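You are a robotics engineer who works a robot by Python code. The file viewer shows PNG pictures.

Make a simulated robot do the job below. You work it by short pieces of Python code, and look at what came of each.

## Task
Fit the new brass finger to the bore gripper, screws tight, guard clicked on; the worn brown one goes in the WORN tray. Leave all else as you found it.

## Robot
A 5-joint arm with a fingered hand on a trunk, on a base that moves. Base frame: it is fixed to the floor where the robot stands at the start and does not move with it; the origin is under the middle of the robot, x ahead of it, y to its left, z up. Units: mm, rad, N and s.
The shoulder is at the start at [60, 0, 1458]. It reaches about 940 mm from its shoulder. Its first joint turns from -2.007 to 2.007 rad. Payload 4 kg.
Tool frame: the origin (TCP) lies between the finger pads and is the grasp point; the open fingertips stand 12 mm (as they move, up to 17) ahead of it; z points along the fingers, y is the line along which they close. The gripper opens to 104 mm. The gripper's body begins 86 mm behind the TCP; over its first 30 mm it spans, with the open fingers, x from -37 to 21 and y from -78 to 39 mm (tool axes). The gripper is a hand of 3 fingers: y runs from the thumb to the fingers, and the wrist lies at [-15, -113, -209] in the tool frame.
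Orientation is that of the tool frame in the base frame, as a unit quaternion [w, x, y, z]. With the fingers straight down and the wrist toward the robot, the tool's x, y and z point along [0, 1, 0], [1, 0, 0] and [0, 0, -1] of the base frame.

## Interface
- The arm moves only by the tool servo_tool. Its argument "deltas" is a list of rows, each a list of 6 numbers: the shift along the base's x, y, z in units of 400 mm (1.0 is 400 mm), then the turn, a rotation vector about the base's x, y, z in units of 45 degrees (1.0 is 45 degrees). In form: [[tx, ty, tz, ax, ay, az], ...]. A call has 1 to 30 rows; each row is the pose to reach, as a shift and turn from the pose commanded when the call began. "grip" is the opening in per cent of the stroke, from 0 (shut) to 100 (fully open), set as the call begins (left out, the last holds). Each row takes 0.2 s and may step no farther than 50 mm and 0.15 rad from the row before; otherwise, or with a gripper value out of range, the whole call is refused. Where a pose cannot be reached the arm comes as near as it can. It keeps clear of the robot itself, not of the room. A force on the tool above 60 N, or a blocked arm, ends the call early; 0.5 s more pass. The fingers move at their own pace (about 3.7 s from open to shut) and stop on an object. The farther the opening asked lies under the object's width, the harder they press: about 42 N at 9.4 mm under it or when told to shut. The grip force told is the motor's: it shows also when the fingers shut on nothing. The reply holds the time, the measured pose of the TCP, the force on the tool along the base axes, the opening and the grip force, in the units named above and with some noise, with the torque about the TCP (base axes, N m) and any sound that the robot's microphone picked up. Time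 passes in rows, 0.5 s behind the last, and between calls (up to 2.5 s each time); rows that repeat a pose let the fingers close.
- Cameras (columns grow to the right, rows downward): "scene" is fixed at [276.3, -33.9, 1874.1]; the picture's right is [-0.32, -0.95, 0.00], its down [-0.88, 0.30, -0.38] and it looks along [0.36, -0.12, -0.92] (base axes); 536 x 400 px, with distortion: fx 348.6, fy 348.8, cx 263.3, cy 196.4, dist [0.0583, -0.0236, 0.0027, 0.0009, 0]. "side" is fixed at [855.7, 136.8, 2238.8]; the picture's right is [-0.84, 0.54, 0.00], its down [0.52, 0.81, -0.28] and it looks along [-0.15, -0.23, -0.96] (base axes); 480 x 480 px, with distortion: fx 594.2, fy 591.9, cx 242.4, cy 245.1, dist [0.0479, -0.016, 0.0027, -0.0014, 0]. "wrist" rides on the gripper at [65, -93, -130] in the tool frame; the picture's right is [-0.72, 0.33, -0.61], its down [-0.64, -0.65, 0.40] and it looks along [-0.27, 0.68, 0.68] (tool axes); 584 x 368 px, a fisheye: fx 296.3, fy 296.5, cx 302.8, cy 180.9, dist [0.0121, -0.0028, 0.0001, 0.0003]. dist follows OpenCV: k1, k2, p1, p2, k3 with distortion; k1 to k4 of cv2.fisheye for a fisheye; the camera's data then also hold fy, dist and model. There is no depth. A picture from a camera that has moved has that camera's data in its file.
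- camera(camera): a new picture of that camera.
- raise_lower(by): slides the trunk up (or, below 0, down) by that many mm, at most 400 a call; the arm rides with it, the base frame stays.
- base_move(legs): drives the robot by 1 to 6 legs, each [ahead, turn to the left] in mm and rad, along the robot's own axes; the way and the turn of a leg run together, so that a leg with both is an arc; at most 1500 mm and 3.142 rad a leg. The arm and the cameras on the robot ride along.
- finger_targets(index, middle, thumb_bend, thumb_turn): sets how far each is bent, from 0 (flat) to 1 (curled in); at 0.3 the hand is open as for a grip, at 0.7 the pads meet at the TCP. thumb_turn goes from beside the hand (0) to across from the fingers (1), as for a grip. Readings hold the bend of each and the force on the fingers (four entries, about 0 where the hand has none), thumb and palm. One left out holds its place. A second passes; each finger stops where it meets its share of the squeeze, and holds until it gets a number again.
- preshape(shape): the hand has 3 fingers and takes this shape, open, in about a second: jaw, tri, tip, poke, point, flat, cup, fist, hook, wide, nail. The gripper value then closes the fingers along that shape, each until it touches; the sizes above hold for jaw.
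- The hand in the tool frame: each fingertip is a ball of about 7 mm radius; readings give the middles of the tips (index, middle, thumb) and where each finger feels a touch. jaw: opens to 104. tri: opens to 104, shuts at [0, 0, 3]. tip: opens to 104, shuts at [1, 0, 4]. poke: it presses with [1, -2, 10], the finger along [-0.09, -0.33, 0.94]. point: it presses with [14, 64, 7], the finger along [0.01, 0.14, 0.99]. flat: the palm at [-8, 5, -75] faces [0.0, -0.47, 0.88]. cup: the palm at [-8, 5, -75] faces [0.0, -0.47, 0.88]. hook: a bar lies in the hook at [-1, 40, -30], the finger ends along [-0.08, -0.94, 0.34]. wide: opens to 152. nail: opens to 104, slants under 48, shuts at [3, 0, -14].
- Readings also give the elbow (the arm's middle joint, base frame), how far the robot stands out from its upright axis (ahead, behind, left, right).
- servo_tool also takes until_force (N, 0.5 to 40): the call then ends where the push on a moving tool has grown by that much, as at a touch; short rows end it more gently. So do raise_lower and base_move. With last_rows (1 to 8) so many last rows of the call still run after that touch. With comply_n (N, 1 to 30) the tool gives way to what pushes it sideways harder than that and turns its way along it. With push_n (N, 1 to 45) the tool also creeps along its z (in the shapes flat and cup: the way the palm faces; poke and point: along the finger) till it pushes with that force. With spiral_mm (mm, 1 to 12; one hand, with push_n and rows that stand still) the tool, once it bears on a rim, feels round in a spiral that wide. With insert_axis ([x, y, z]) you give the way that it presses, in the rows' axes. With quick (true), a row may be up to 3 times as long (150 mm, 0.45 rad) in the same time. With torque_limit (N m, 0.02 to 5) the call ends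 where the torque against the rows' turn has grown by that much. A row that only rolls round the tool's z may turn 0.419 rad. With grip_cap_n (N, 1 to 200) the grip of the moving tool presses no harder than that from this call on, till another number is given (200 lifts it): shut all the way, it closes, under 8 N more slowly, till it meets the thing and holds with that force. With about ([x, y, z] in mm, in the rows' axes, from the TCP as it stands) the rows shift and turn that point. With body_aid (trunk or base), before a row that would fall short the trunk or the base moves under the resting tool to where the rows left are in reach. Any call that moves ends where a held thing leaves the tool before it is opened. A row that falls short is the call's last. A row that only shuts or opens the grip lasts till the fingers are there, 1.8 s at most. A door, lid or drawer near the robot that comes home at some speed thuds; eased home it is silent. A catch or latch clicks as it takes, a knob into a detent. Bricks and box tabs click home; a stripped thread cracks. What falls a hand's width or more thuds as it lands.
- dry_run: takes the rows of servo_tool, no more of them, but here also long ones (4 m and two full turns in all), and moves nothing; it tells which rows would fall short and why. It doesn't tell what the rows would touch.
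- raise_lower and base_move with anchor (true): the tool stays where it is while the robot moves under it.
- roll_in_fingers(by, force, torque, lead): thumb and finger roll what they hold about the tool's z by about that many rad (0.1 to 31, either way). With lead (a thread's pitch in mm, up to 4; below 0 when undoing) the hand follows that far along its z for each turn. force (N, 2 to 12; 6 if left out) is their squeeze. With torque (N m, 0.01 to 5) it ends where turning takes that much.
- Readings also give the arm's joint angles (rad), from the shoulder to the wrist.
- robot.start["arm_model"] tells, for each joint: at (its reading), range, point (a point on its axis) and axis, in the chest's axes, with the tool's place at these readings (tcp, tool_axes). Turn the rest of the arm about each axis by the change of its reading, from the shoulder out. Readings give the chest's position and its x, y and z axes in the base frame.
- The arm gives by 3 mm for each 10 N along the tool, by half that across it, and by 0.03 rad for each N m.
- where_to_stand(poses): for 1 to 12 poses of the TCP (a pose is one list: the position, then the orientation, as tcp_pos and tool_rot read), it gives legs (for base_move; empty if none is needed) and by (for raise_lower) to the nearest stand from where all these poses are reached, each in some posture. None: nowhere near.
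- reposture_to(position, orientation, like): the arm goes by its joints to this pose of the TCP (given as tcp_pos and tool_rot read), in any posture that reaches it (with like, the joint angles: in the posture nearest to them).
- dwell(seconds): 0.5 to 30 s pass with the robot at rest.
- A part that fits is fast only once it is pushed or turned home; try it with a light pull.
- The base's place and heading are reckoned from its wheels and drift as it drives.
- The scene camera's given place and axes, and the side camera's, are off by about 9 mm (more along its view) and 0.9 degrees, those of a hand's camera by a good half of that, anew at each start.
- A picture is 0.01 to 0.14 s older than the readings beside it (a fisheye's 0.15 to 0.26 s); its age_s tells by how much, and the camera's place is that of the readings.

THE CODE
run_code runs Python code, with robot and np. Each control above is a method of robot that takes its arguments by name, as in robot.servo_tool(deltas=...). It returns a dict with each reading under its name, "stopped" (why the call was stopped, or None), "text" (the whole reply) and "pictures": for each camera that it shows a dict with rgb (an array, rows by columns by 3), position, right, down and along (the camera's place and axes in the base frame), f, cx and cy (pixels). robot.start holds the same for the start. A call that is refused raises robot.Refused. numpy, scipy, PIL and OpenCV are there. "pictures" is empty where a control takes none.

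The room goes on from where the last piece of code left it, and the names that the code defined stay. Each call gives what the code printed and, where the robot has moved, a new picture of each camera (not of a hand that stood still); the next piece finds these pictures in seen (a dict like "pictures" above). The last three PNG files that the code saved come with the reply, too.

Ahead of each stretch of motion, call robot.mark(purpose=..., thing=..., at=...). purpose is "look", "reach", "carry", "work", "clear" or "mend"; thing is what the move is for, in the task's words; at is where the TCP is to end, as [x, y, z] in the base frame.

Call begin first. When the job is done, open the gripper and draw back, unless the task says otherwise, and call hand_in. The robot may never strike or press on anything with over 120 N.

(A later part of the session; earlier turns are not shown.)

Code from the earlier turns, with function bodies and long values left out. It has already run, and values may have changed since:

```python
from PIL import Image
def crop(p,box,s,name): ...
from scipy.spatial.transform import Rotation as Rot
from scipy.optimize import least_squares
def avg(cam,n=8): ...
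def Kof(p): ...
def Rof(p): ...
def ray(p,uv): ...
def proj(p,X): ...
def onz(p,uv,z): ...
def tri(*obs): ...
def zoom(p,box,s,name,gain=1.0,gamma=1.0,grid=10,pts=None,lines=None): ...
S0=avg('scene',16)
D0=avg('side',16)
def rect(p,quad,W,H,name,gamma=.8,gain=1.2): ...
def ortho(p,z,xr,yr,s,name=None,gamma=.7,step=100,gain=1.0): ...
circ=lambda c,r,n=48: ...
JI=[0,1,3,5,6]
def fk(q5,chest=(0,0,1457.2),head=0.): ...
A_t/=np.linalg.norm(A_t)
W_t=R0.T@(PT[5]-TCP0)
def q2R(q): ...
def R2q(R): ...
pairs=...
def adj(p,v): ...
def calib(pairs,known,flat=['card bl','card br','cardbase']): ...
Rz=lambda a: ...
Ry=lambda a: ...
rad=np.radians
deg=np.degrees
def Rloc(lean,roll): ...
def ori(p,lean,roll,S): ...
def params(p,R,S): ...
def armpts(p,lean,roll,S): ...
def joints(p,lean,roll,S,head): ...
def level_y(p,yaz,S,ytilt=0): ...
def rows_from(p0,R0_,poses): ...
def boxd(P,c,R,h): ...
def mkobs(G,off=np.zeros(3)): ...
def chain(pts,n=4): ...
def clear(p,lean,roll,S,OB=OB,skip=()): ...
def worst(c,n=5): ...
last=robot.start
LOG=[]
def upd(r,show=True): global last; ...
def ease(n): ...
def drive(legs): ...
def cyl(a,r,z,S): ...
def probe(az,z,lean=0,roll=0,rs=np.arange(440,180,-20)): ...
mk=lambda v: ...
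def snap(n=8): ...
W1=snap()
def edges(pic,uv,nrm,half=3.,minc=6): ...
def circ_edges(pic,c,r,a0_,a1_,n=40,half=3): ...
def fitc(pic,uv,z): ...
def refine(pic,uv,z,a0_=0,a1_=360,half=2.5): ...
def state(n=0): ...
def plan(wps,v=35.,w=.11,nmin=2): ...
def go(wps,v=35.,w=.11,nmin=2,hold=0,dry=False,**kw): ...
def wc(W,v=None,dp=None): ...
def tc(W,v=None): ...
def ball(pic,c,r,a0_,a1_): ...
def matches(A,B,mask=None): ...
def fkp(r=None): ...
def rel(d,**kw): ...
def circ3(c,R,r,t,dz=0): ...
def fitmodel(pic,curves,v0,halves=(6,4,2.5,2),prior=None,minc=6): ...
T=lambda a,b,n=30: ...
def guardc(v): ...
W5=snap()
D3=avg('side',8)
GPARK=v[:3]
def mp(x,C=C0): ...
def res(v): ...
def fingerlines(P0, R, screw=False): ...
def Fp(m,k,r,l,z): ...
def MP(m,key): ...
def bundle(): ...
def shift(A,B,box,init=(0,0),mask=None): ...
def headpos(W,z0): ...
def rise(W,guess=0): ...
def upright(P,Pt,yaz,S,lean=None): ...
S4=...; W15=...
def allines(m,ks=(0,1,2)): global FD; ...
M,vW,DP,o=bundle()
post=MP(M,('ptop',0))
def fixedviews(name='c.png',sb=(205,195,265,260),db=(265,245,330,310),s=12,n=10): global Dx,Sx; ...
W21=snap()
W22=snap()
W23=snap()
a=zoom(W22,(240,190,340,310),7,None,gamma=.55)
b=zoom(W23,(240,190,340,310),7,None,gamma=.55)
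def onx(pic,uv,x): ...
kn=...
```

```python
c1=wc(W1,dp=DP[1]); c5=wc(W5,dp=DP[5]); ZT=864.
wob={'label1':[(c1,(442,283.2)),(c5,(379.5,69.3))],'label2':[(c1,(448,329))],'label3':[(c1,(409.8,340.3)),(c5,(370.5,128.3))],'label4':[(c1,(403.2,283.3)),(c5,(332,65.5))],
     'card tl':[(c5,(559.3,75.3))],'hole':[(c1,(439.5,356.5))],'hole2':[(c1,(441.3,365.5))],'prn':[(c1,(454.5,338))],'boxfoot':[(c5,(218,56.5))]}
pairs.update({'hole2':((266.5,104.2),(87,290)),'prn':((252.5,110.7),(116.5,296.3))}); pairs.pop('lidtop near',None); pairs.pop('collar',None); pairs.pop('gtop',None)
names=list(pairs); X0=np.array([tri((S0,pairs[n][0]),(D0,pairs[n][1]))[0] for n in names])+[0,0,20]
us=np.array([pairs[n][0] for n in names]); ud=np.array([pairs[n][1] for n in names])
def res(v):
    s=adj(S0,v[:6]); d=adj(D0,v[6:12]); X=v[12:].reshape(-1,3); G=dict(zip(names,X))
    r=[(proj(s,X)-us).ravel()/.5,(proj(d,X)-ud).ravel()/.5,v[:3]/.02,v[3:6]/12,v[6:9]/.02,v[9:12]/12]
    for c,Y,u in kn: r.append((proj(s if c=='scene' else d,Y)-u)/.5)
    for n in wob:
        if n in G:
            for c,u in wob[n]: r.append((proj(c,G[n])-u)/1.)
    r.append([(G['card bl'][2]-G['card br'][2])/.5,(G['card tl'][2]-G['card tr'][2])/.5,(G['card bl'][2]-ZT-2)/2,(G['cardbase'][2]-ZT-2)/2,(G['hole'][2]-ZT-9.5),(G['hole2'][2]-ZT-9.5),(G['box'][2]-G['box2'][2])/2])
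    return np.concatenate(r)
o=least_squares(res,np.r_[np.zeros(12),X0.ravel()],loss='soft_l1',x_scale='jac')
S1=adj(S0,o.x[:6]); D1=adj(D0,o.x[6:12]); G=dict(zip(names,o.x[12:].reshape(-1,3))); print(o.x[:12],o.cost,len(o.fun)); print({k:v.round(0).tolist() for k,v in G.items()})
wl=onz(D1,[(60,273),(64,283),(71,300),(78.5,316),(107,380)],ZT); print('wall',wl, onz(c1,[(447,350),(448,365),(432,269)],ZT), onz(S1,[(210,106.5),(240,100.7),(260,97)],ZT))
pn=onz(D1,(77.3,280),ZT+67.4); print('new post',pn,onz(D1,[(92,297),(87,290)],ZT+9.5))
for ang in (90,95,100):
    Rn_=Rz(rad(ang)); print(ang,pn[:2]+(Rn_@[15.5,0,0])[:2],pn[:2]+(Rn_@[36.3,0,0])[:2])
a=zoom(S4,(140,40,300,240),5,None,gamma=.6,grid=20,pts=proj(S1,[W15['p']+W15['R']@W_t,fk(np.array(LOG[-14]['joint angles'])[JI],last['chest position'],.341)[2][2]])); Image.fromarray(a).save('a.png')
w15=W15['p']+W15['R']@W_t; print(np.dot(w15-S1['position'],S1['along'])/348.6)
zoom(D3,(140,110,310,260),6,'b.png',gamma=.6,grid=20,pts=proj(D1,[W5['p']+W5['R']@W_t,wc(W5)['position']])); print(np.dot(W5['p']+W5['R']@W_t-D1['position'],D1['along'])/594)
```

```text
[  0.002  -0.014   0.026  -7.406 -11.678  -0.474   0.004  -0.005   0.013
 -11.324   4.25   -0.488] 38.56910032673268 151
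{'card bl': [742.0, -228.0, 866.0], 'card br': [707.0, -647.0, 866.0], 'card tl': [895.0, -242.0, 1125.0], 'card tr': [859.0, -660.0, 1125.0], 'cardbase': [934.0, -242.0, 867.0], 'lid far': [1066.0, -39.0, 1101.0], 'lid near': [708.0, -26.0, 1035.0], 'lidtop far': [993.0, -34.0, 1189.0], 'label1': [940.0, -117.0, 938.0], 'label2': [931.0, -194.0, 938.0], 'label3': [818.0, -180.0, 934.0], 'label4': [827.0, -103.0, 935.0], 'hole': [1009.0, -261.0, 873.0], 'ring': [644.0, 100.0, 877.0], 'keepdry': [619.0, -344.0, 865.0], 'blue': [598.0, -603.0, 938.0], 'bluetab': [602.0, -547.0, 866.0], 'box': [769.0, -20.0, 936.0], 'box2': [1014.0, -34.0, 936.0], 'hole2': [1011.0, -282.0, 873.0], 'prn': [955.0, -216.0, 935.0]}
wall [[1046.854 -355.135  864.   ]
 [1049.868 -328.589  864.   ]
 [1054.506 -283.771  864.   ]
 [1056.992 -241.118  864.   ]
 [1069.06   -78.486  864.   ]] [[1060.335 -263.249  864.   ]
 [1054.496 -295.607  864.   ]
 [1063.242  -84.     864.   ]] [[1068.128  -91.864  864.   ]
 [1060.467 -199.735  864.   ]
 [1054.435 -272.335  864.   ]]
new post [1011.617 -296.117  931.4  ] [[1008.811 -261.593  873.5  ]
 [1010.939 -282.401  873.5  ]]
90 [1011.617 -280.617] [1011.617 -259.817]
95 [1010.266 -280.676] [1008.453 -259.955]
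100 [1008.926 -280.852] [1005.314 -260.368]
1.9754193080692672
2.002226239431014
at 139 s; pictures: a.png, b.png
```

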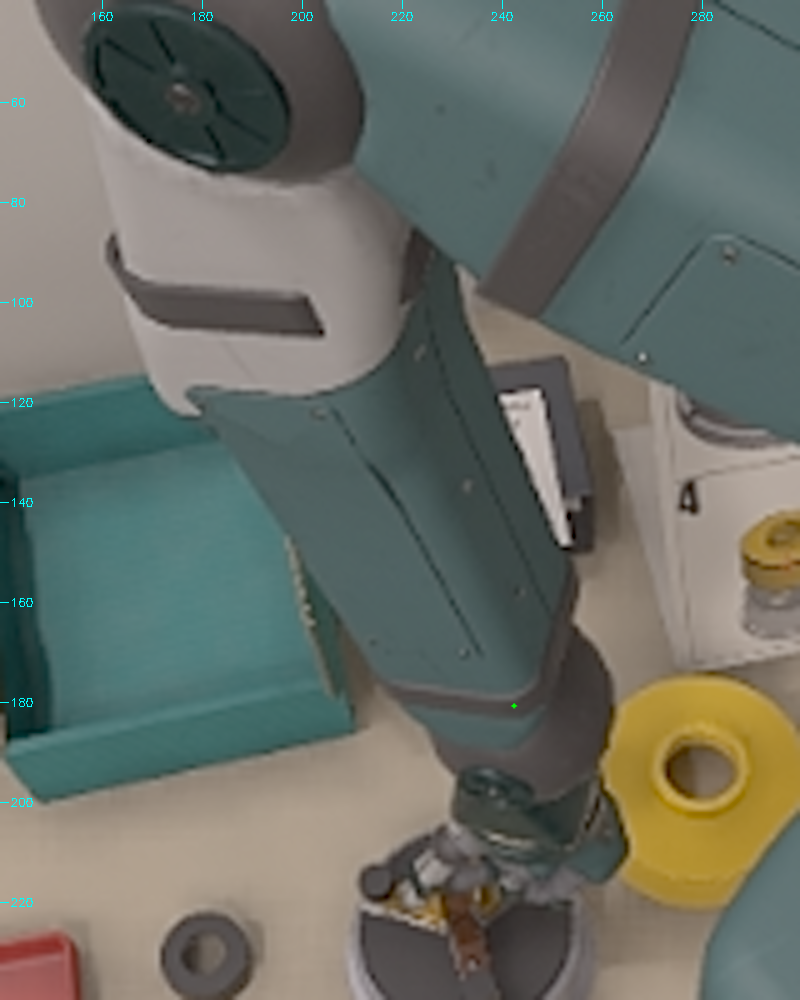

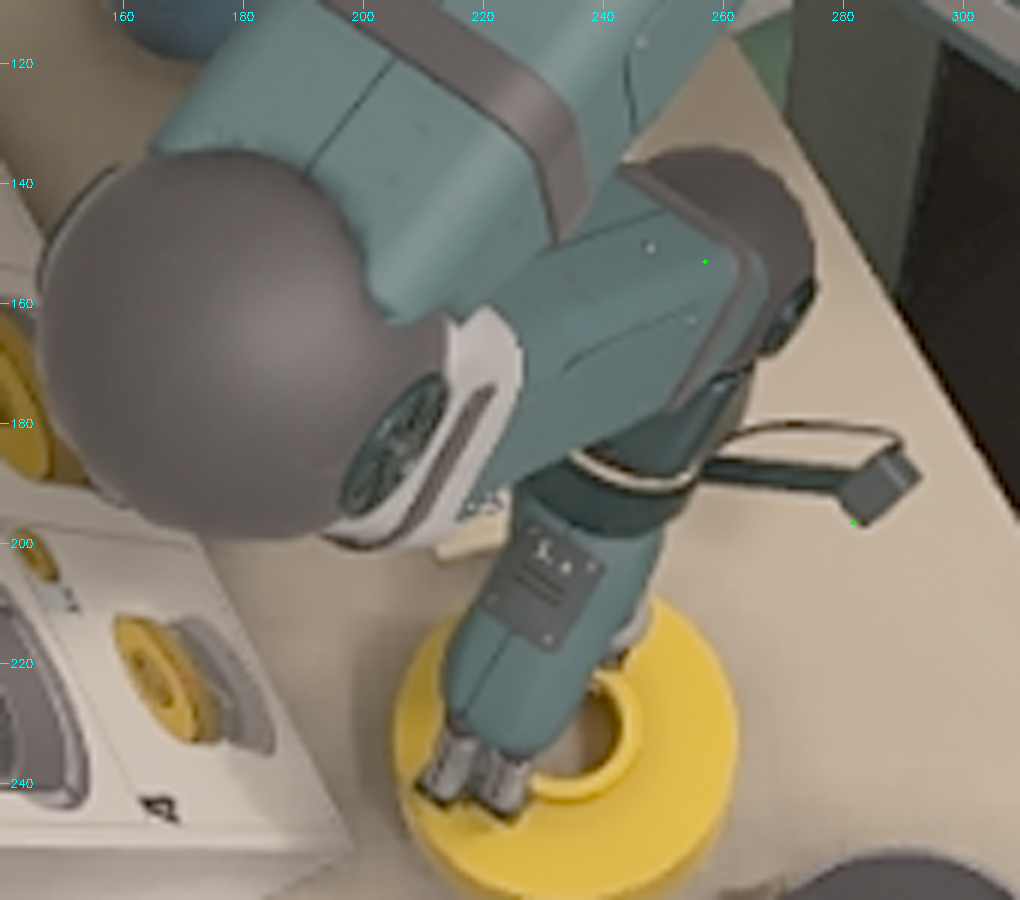

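```python
hT=rad(-4.7); RT=Rz(hT)
def mkobs2():
    O=mkobs(G); 
    O['wall']=(np.array([1053.7,-297,1200.])+RT@[100,0,0],RT,np.array([100,2000,1200.]))
    O['printer']=(np.array([906,-153,900.5]),Rz(rad(-6.5)),np.array([58,58,36.5]))
    O['label']=(np.array([879,-148.5,937.]),Rz(rad(-6.5)),np.array([58,40,1.5]))
    O['lid']=(np.array([890,-28,1062.]),Rz(rad(-3.2)),np.array([108,4,128.]))
    O['ears']=(np.array([888,-32,1040.]),Rz(rad(-2.5)),np.array([181,4,62.]))
    O['box']=(np.array([897,70,900.]),Rz(rad(-3.2)),np.array([125,97,37.]))
    O['gripper']=(np.array([601.5,-51,910.]),np.eye(3),np.array([60,60,47.]))
    O['collar']=(np.array([601.5,-51,975.]),np.eye(3),np.array([19,19,24.]))
    O['table']=(np.array([768,0,ZT-20]),RT,np.array([308,900,20.]))
    return O
OB=mkobs2()
HAND={'wrist':chain([[*W_t,40],[*(W_t+45*A_t),40],[*(W_t+75*A_t),38]]),'palm':np.vstack([chain([[-20,-50,-128,22],[-13,22,-82,18]]),chain([[0,-50,-128,22],[6,22,-82,18]])]),
 'index':chain([[10,25,-78,9],[5,40,-32,8.5],[2,27,-7,8],[0,18,4,7]]),'middle':chain([[-16,25,-78,9],[-13,26,-32,8.5],[-10,0,-25,8],[-8,-4,-47,7]]),
 'thumb':chain([[10,-45,-95,16],[4,-40,-55,14],[0,-28,-16,9],[0,-19,3,8]]),'cam':np.vstack([[[69,-102,-139,16]],chain([[60,-103,-148,7],[10,-80,-152,7]])])}
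pN=np.array([1012,-297,925.5])
def score(p,lean,roll,S,skip=('table','gripper','collar','box')):
    c,R,az,D=clear(p,lean,roll,S,OB,skip); return min(c.values()),c,R,az,D
for Sy in (0,50,100,150,200):
    S=np.array([460+Sy*.082+20,Sy,1400]); out=[]
    for yaz in (15,5,-5,-15,-25,-85):
        best=None
        for yt in (-5,0,5,10):
            l,ro=level_y(pN,rad(yaz),S,rad(yt)); m,c,R,az,D=score(pN,l,ro,S)
            if best is None or m>best[0]+1: best=(round(m),'yaz',yaz,'ytilt',yt,'az',round(deg(az)),'t',round(deg(np.arcsin(-R[2,0]))),'D',round(D),worst(c,4))
        if best[0]>-4: print(S,best)
```

```text
[ 480.    0. 1400.] (-2, 'yaz', 15, 'ytilt', 5, 'az', -27, 't', 47, 'D', 535, [(('forearm', 'card'), -2), (('wrist', 'card'), 0), (('cam', 'label'), 6), (('index', 'wall'), 6)])
[ 484.1   50.  1400. ] (4, 'yaz', 15, 'ytilt', 0, 'az', -31, 't', 51, 'D', 553, [(('cam', 'label'), 4), (('index', 'wall'), 5), (('cam', 'printer'), 5), (('forearm', 'card'), 11)])
[ 484.1   50.  1400. ] (2, 'yaz', 5, 'ytilt', 10, 'az', -32, 't', 40, 'D', 552, [(('index', 'wall'), 2), (('forearm', 'card'), 5), (('wrist', 'card'), 7), (('cam', 'label'), 12)])
[ 488.2  100.  1400. ] (1, 'yaz', 15, 'ytilt', -5, 'az', -35, 't', 55, 'D', 573, [(('cam', 'label'), 1), (('cam', 'printer'), 3), (('index', 'wall'), 4), (('middle', 'wall'), 13)])
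[ 488.2  100.  1400. ] (0, 'yaz', 5, 'ytilt', 5, 'az', -35, 't', 44, 'D', 573, [(('index', 'wall'), 0), (('middle', 'wall'), 12), (('cam', 'label'), 14), (('forearm', 'card'), 15)])
[ 488.2  100.  1400. ] (-2, 'yaz', -5, 'ytilt', 10, 'az', -36, 't', 32, 'D', 575, [(('index', 'wall'), -2), (('forearm', 'card'), 5), (('wrist', 'card'), 9), (('palm', 'wall'), 13)])
[ 488.2  100.  1400. ] (-2, 'yaz', -85, 'ytilt', 10, 'az', -40, 't', -54, 'D', 585, [(('wrist', 'card'), -2), (('forearm', 'card'), 3), (('wrist', 'printer'), 14), (('wrist', 'label'), 21)])
[ 492.3  150.  1400. ] (-2, 'yaz', 5, 'ytilt', 0, 'az', -39, 't', 46, 'D', 598, [(('index', 'wall'), -2), (('middle', 'wall'), 10), (('palm', 'wall'), 10), (('cam', 'label'), 17)])
[ 492.3  150.  1400. ] (-3, 'yaz', -5, 'ytilt', 10, 'az', -40, 't', 37, 'D', 597, [(('index', 'wall'), -3), (('palm', 'wall'), 12), (('middle', 'wall'), 13), (('forearm', 'card'), 20)])
[ 492.3  150.  1400. ] (2, 'yaz', -85, 'ytilt', 10, 'az', -44, 't', -48, 'D', 601, [(('wrist', 'card'), 2), (('forearm', 'card'), 9), (('wrist', 'printer'), 27), (('index', 'wall'), 29)])
[ 496.4  200.  1400. ] (-2, 'yaz', 5, 'ytilt', 0, 'az', -42, 't', 54, 'D', 622, [(('cam', 'label'), -2), (('index', 'wall'), -2), (('cam', 'printer'), 0), (('forearm', 'lid'), 6)])
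[ 496.4  200.  1400. ] (-3, 'yaz', -5, 'ytilt', 10, 'az', -43, 't', 41, 'D', 622, [(('index', 'wall'), -3), (('cam', 'label'), 9), (('cam', 'printer'), 11), (('palm', 'wall'), 11)])
[ 496.4  200.  1400. ] (6, 'yaz', -85, 'ytilt', 10, 'az', -47, 't', -42, 'D', 623, [(('wrist', 'card'), 6), (('forearm', 'card'), 13), (('forearm', 'lid'), 23), (('index', 'wall'), 29)])
at 139 s; pictures: none, as the robot has not moved
```

```python
PT_=np.array([.3,-.5,3.7])
def pinchpose(P,yaz,S,Pt=PT_,yt=0):
    p=np.array(P,float)
    for i in range(4):
        l,ro=level_y(p,yaz,S,yt); R,_=ori(p,l,ro,S); p=np.array(P)-R@Pt
    return p,l,ro
p,R,S=state(); tg=pinchpose(post+[-4,0,32],rad(M['ang']-90),S); print(tg,deg(np.arcsin(-ori(*tg,S)[0][2,0])))
robot.mark(purpose='mend',thing='worn brown finger',at=[587,-50,990])
l0,r0_,_=params(p,R,S)
r=go([(p+[0,0,22],l0,r0_),(p+[-3,2,38],l0,r0_-.3),((578,-54,1034),-.55,.9),tg],v=20,w=.115)
if r:
    upd(robot.preshape(shape='tip'))
    W24=snap(); zoom(W24,(150,130,380,368),5,'a.png',gamma=.6,pts=proj(tc(W24),W24['tips']),lines=[proj(wc(W24),L) for L in allines(M,(0,))]); fixedviews()
```

```text
(array([ 583.101,  -49.664, 1034.282]), np.float64(0.07618456401999822), np.float64(-0.5437598363301341)) 19.993731562837255
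DRY 31 would fall short: row 15, 16 (row 15: the arm can't take that pose from this posture; short by 1.0 mm and 6.091 rad; another posture of the arm reaches the last pose; with body_aid the robot looks for a place from which the rows are in reach)
at 139 s; pictures: scene, wrist, side
```

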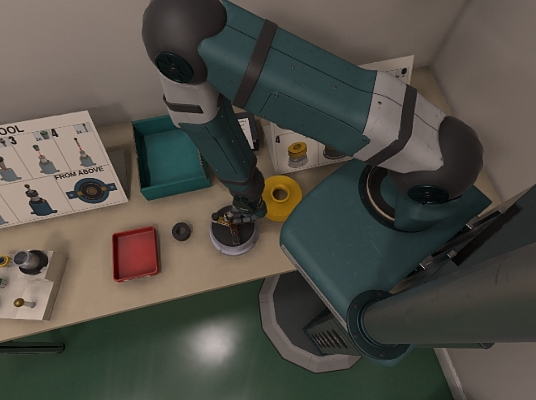

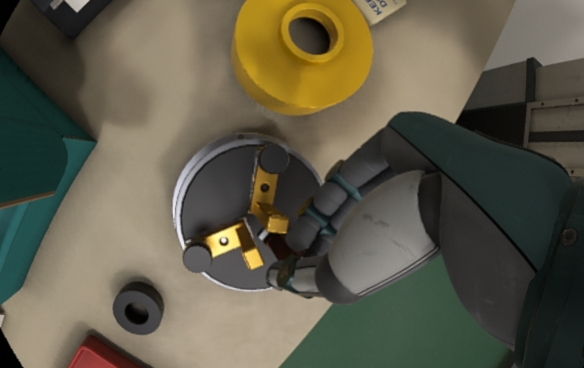

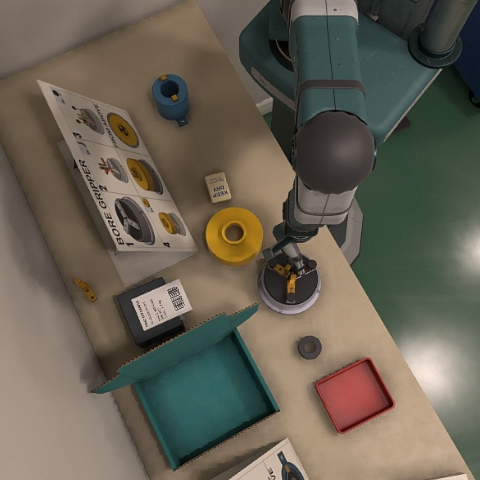

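```python
def rows_from(p0,R0_,poses):
    out=[];pv=np.zeros(3)
    for p,R in poses:
        v=Rot.from_matrix(R@R0_.T).as_rotvec(); n=np.linalg.norm(v)
        if n>1:
            v2=v*(1-2*np.pi/n)
            if np.linalg.norm(v2-pv)<np.linalg.norm(v-pv): v=v2
        pv=v; out.append([float(x) for x in list((np.array(p)-p0)/400)+list(v/(np.pi/4))])
    return out
r=go([(p+[0,0,22],l0,r0_),(p+[-3,2,38],l0,r0_-.3),((578,-54,1034),-.55,.9),tg],v=24,w=.118)
if r:
    upd(robot.preshape(shape='tip'))
    W24=snap(); zoom(W24,(150,130,380,368),5,'a.png',gamma=.6,pts=proj(tc(W24),W24['tips']),lines=[proj(wc(W24),L) for L in allines(M,(0,))]); fixedviews(); print(params(*state()))
```

```text
time_s: 145.8 | tcp_pos: [584.8, -48.8, 1034.3] | wrist_force: [-0.7, -0.6, -0.6] | torque: [-0.01, 0.03, 0.04] | width: 5.2 | grip_force: 0.1 | shape: fingers | bend: [0.77, 0.77, 0.6, 1.0] | finger forces: [0.0, 0.0, 0.1, 0.0, 0.0, 0.1] | fingertips: [[4.4, -4.7, -8.5], [-9.6, -9.5, -9.2], [1.4, -21.0, 2.8]] | joint angles: [-0.721, 1.141, 0.0, 2.501, 0.0, -1.223, -0.548]
   >> None ["joints allow a turn about the tool's z of: [0.0, 0.0]"]
time_s: 146.7 | tcp_pos: [584.6, -48.8, 1034.2] | wrist_force: [-0.2, 0.0, -0.6] | torque: [0.01, 0.01, -0.02] | width: 91.1 | grip_force: 0.0 | shape: tip | bend: [0.32, 0.93, 0.34, 0.98] | finger forces: [0.0, 0.0, 0.1, 0.0, 0.0, 0.1] | fingertips: [[-0.2, 57.8, 2.3], [-8.9, -3.6, -47.0], [0.0, -59.2, 1.5]] | joint angles: [-0.721, 1.141, 0.0, 2.501, 0.0, -1.223, -0.546]
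(np.float64(0.07765038485281006), np.float64(-0.5471946608602644), np.float64(1.061432005133427))
at 154 s; pictures: scene, wrist, side, a.png, c.png
```

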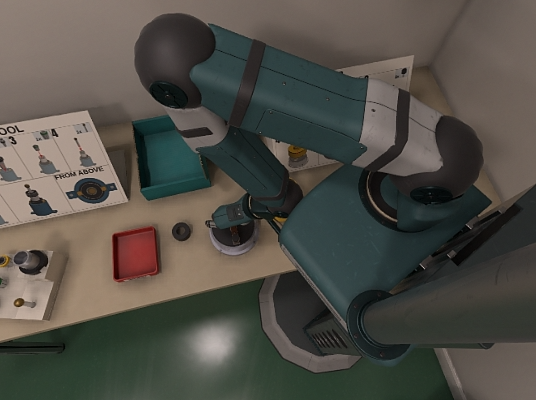

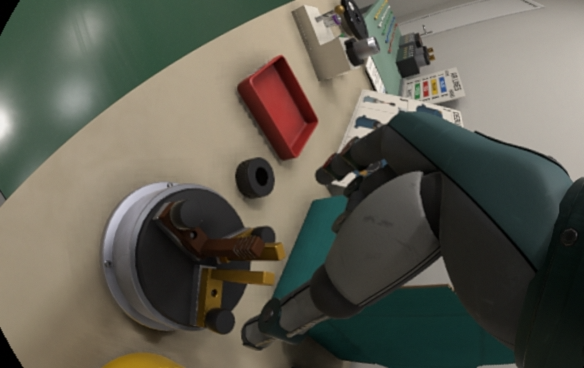

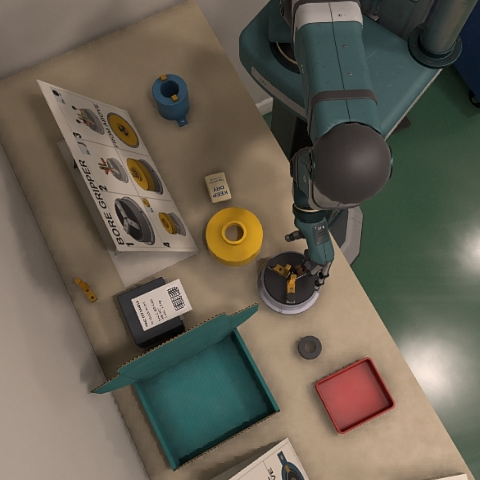

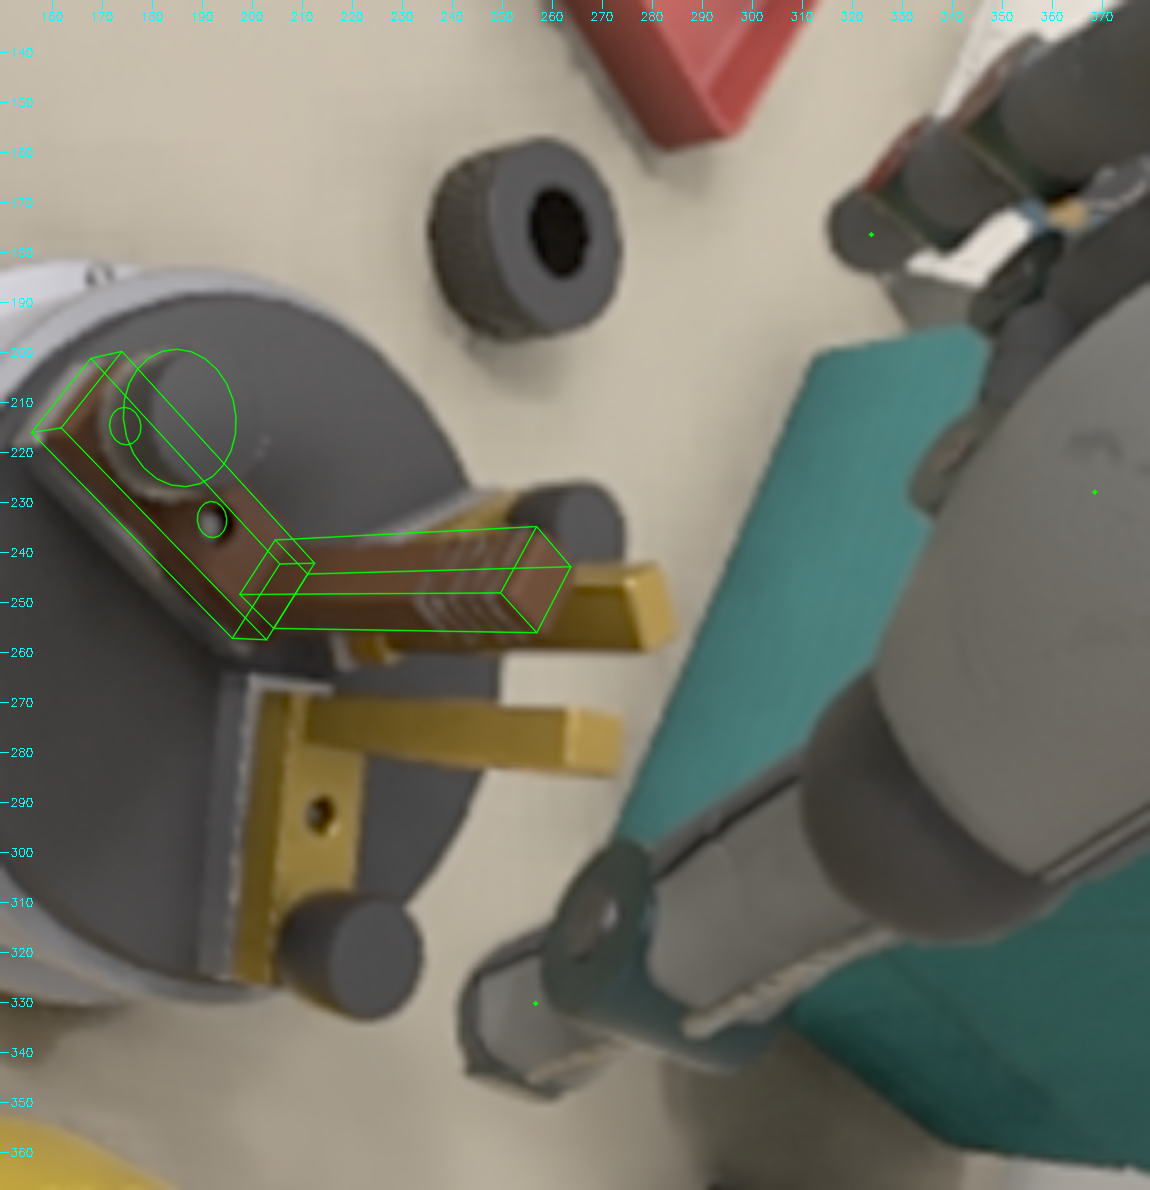

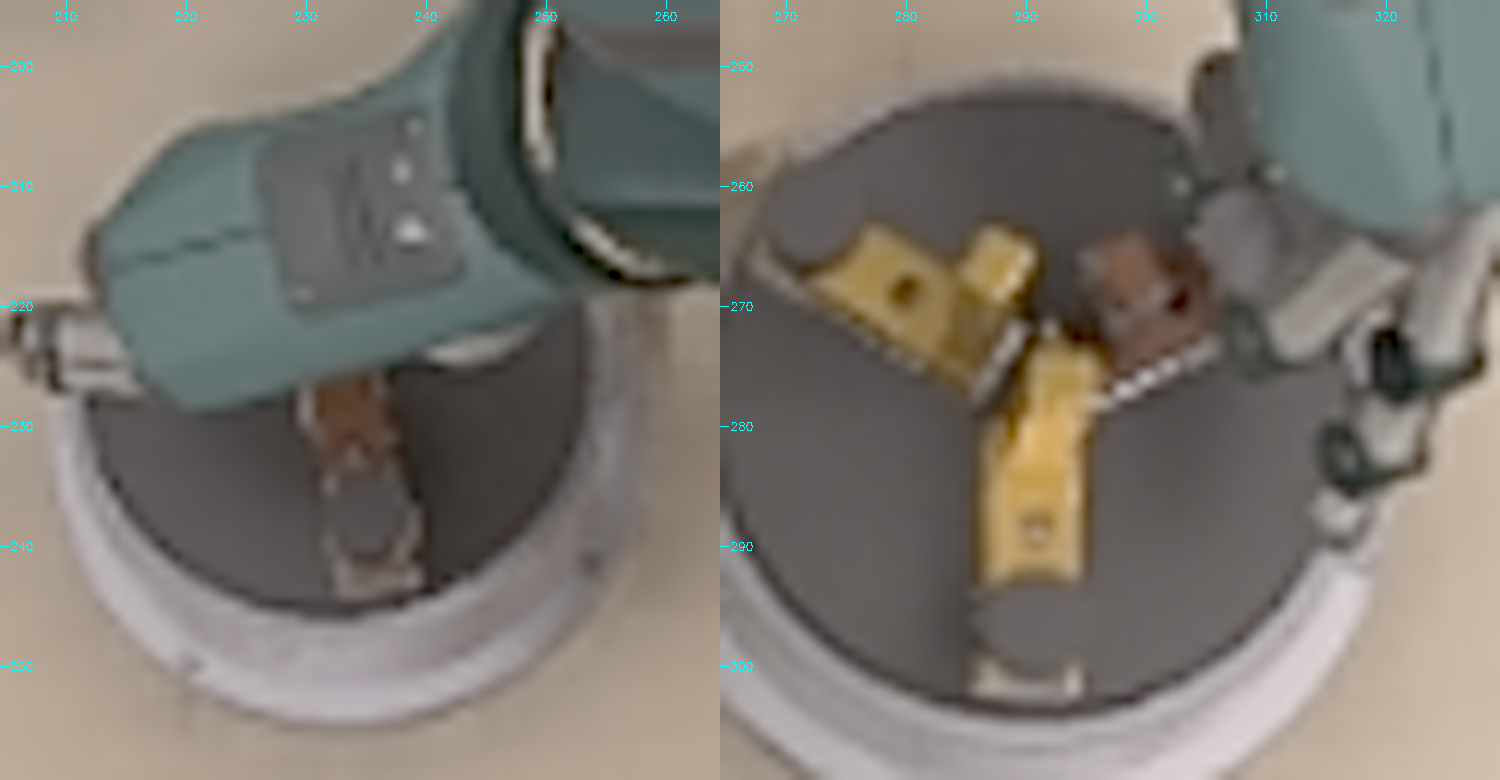

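```python
def seg(a,b,n=6): return np.linspace(a,b,n+2)[1:-1]
def statics(m=None):
    m=m or M; C=[circ3([m['cx'],m['cy'],m['zj']-m['jh']],np.eye(3),m['Rp'],T(75,150,16)),circ3(MP(m,('head',1)),np.eye(3),9.9,T(-40,140,12)),circ3(MP(m,('hole',1)),np.eye(3),2.9,T(0,330,10))]
    return C
def locate(W,extra=None):
    C=statics()+(extra or [])
    v,m,k=fitmodel(wc(W),lambda v:[c-v for c in C],np.zeros(3),halves=(4,3,2,2),prior=lambda v:v/1.2*.5,minc=5)
    return np.r_[0,0,0,v],m,k
dp,m,k=locate(W24); print(dp,m,k)
tg=pinchpose(post+[0,0,-12],rad(M['ang']-90),state()[2]); print(tg); tgWorn=tg
robot.mark(purpose='reach',thing='worn brown finger',at=[587,-50,990])
go([(tg[0]-dp[3:],tg[1],tg[2])],v=4.5,grip=25,until_force=4,hold=1)
W25=snap(3); dp,m,k=locate(W25); print(dp,m,k,'post in tool',W25['R'].T@(post+[0,0,-12]-W25['p']-dp[3:]))
zoom(W25,(150,150,340,340),6,'a.png',gamma=.6,pts=proj(tc(W25),W25['tips']),lines=[proj(wc(W25,dp=dp),L) for L in allines(M,(0,))+statics()])
```

```text
[ 0.     0.     0.    -0.511  0.244 -2.187] 0.30912936002272495 36
(array([587.067, -49.661, 990.273]), np.float64(0.08010892086905269), np.float64(-0.5566535777914571))
time_s: 156.8 | tcp_pos: [586.4, -49.2, 993.8] | wrist_force: [0.3, -0.2, 0.1] | torque: [0.01, 0.01, 0.0] | width: 25.9 | grip_force: 0.1 | shape: tip | bend: [0.6, 0.93, 0.61, 1.0] | finger forces: [0.0, 0.1, 0.0, 0.0, 0.1, 0.0] | fingertips: [[0.2, 20.2, 4.0], [-8.9, -3.6, -47.0], [-0.2, -20.9, 3.0]] | joint angles: [-0.71, 1.279, 0.0, 2.396, 0.0, -1.257, -0.553]
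   >> None ["joints allow a turn about the tool's z of: [0.0, 0.0]"]
[ 0.     0.     0.     1.203  0.211 -1.405] 0.23299785723972036 31 post in tool [ 1.468 -1.194  5.53 ]
at 157 s; pictures: scene, wrist, side, a.png
```

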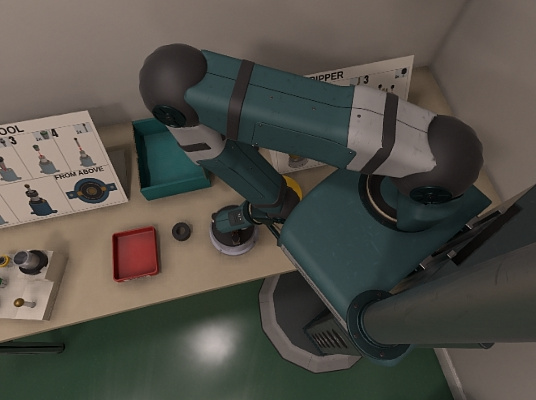

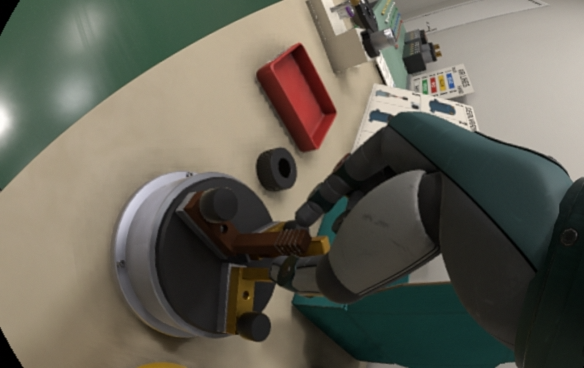

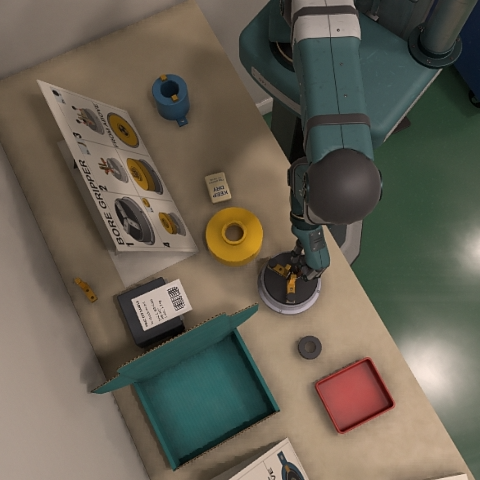

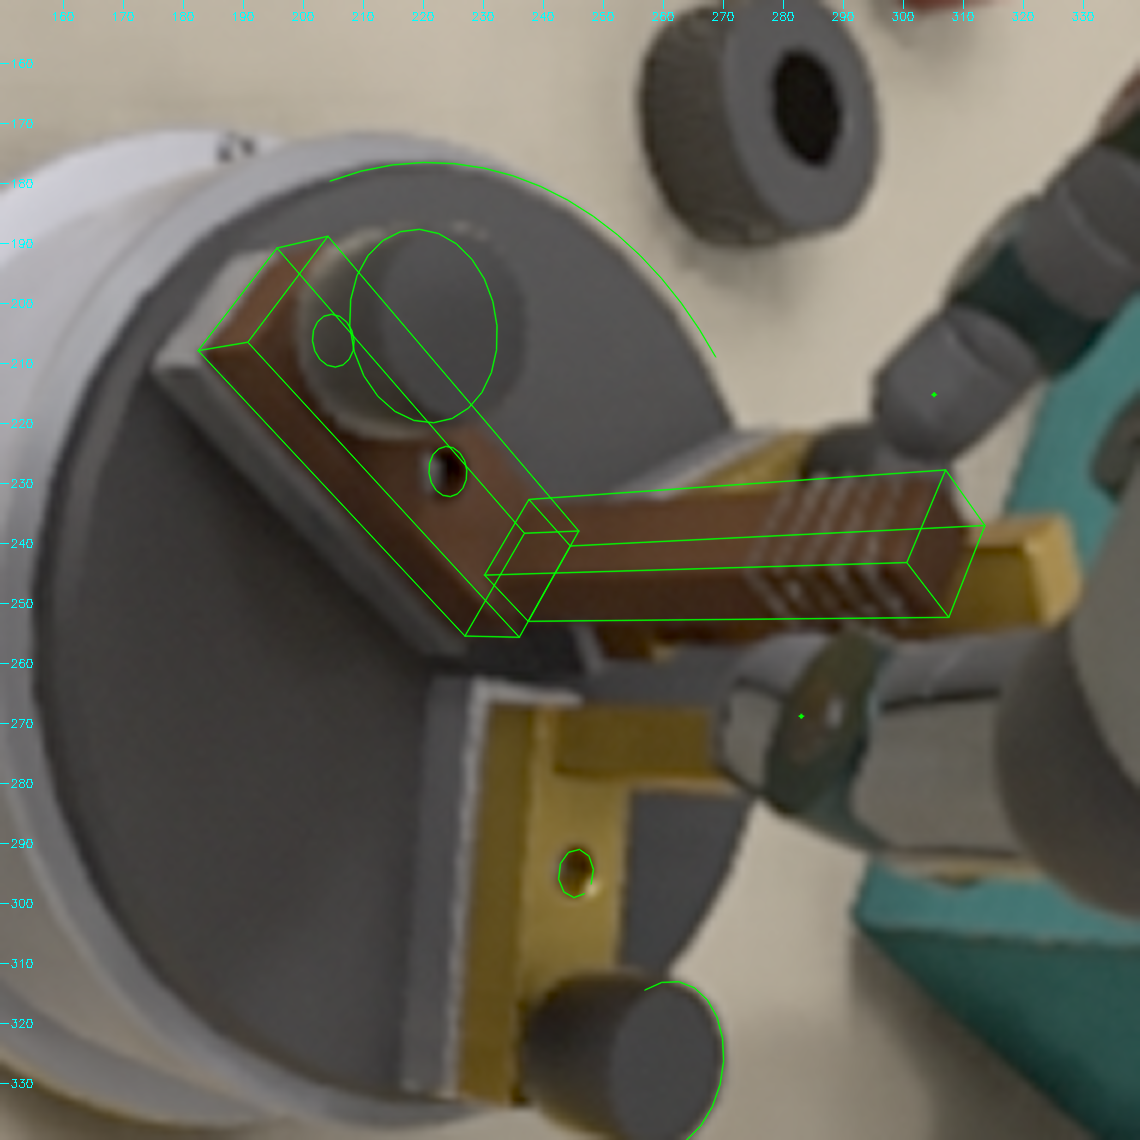

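```python
upd(robot.servo_tool(deltas=[[0]*6]*2,grip=0,grip_cap_n=35))
W26=snap(3); pWornSeat=W26['p']+locate(W26)[0][3:]
robot.mark(purpose='carry',thing='worn brown finger',at=[587,-49,1020])
rel([0,0,6],v=1.5,until_force=9,hold=2)
W27=snap(3)
a=zoom(W26,(165,170,335,310),5,None,gamma=.55); b=zoom(W27,(165,170,335,310),5,None,gamma=.55); Image.fromarray(np.hstack([a,b])).save('a.png')
```

```text
time_s: 158.7 | tcp_pos: [586.3, -49.1, 993.3] | wrist_force: [0.8, 0.1, 0.3] | torque: [0.05, -0.03, -0.01] | width: 7.4 | grip_force: 35.2 | shape: tip | bend: [0.68, 0.97, 0.67, 1.0] | finger forces: [32.5, 0.0, 0.1, 0.0, 32.1, 0.0] | fingertips: [[1.4, 9.8, 3.2], [-8.8, -2.8, -53.8], [0.7, -9.1, 2.5]] | joint angles: [-0.712, 1.281, 0.0, 2.395, 0.0, -1.258, -0.553]
   >> None ['mean force: [0.46, -0.09, 0.73]', 'touch: [[0.8, 6.3, 3.6], -, [0.2, -4.8, 2.3]]', "joints allow a turn about the tool's z of: [0.0, 0.0]"]
time_s: 160.3 | tcp_pos: [585.7, -48.9, 998.5] | wrist_force: [-0.2, 0.9, -0.9] | torque: [0.07, 0.02, -0.04] | width: 7.4 | grip_force: 34.9 | shape: tip | bend: [0.68, 1.0, 0.68, 1.0] | finger forces: [32.4, 0.0, 0.1, 0.0, 32.1, 0.1] | fingertips: [[1.4, 9.8, 3.2], [-7.6, -1.8, -59.2], [0.7, -9.1, 2.5]] | joint angles: [-0.712, 1.262, 0.0, 2.41, 0.0, -1.253, -0.553]
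   >> None ['mean force: [-0.04, 0.56, -1.03]', 'touch: [[1.5, 6.5, 3.3], -, [-0.2, -5.1, 2.0]]', "joints allow a turn about the tool's z of: [0.0, 0.0]"]
at 160 s; pictures: scene, wrist, side, a.png
```

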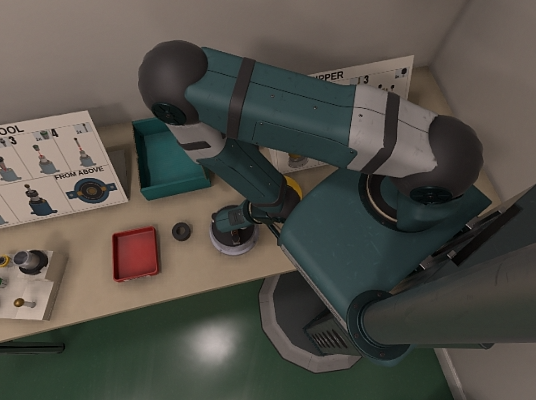

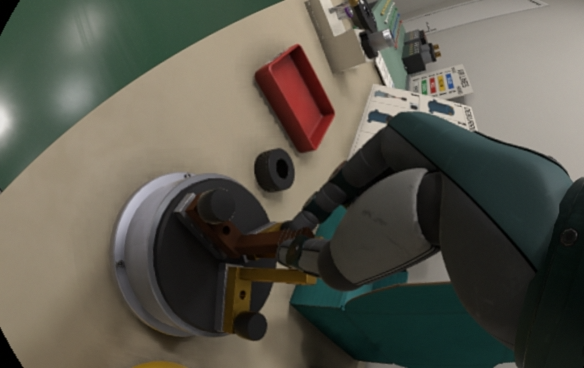

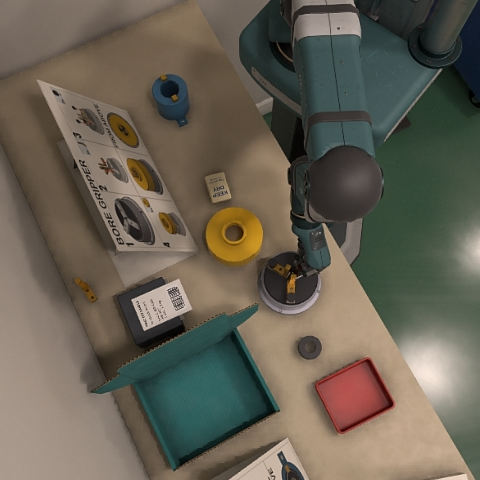

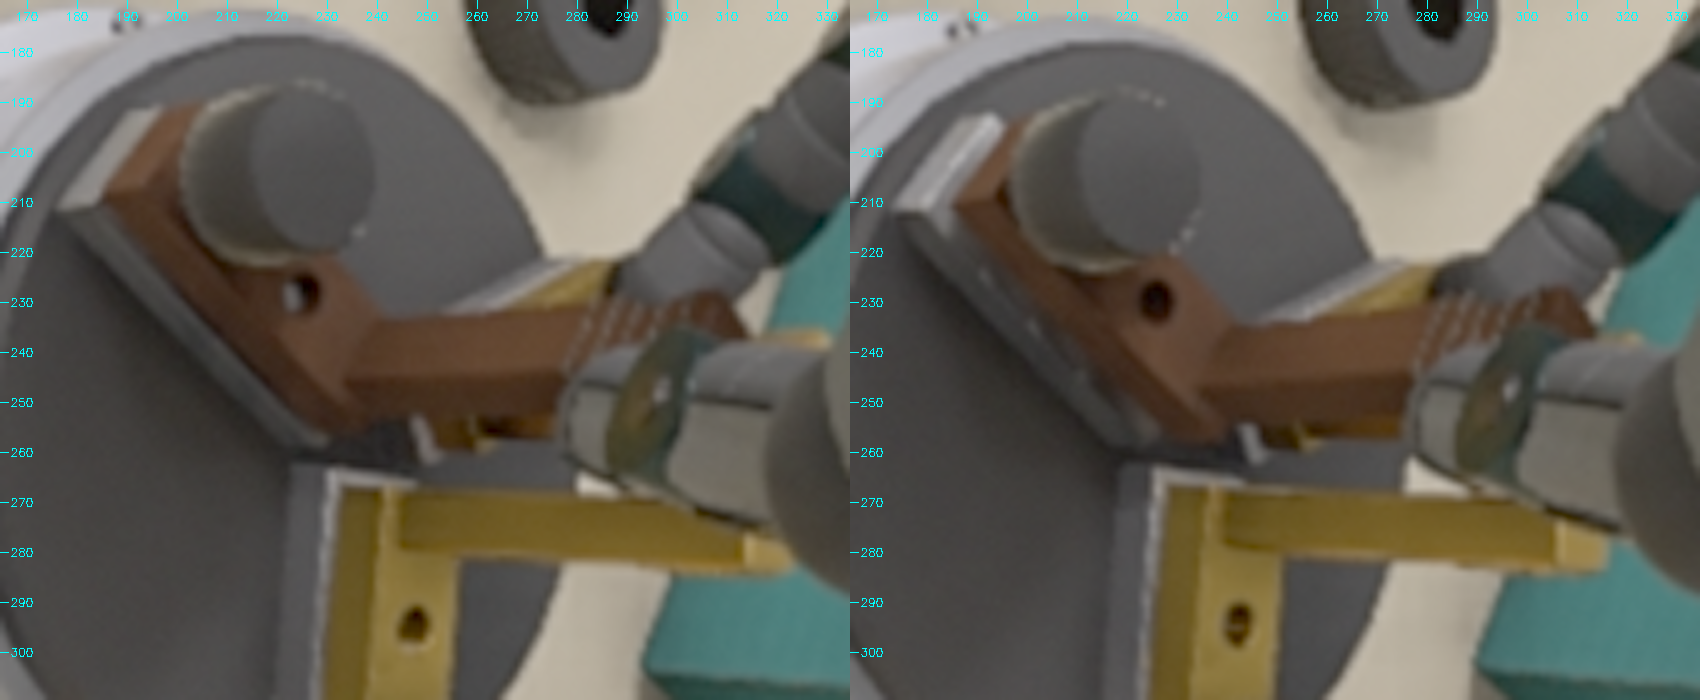

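```python
rel([0,0,12],v=2.5,until_force=7,hold=0)
W28=snap(3)
a=zoom(W27,(165,170,335,310),5,None,gamma=.55); b=zoom(W28,(165,170,335,310),5,None,gamma=.55); Image.fromarray(np.hstack([a,b])).save('a.png')
tr=np.array([tri((S1,a),(D1,b))[0] for a,b in [((154,226.5),(315,384)),((158.5,273),(367,356.5)),((114.5,281.5),(395,405)),((112,234.5),(339,433))]]); print(tr,tr.mean(0))
```

```text
time_s: 161.7 | tcp_pos: [586.0, -50.8, 1010.5] | wrist_force: [-0.4, -0.4, -2.3] | torque: [-0.03, -0.05, 0.0] | width: 7.4 | grip_force: 34.9 | shape: tip | bend: [0.68, 1.0, 0.68, 1.0] | finger forces: [32.2, 0.1, 0.0, 0.0, 32.2, 0.0] | fingertips: [[1.4, 9.8, 3.2], [-7.6, -1.8, -59.2], [0.7, -9.1, 2.5]] | joint angles: [-0.712, 1.222, 0.0, 2.442, 0.0, -1.244, -0.553]
   >> None ['touch: [[1.2, 6.9, 3.1], -, [0.0, -5.1, 1.8]]', "joints allow a turn about the tool's z of: [0.0, 0.0]"]
[[679.392 173.444 882.563]
 [543.622 186.415 870.927]
 [554.479 303.223 883.16 ]
 [691.384 288.963 887.554]] [617.219 238.011 881.051]
at 162 s; pictures: scene, wrist, side, a.png
```

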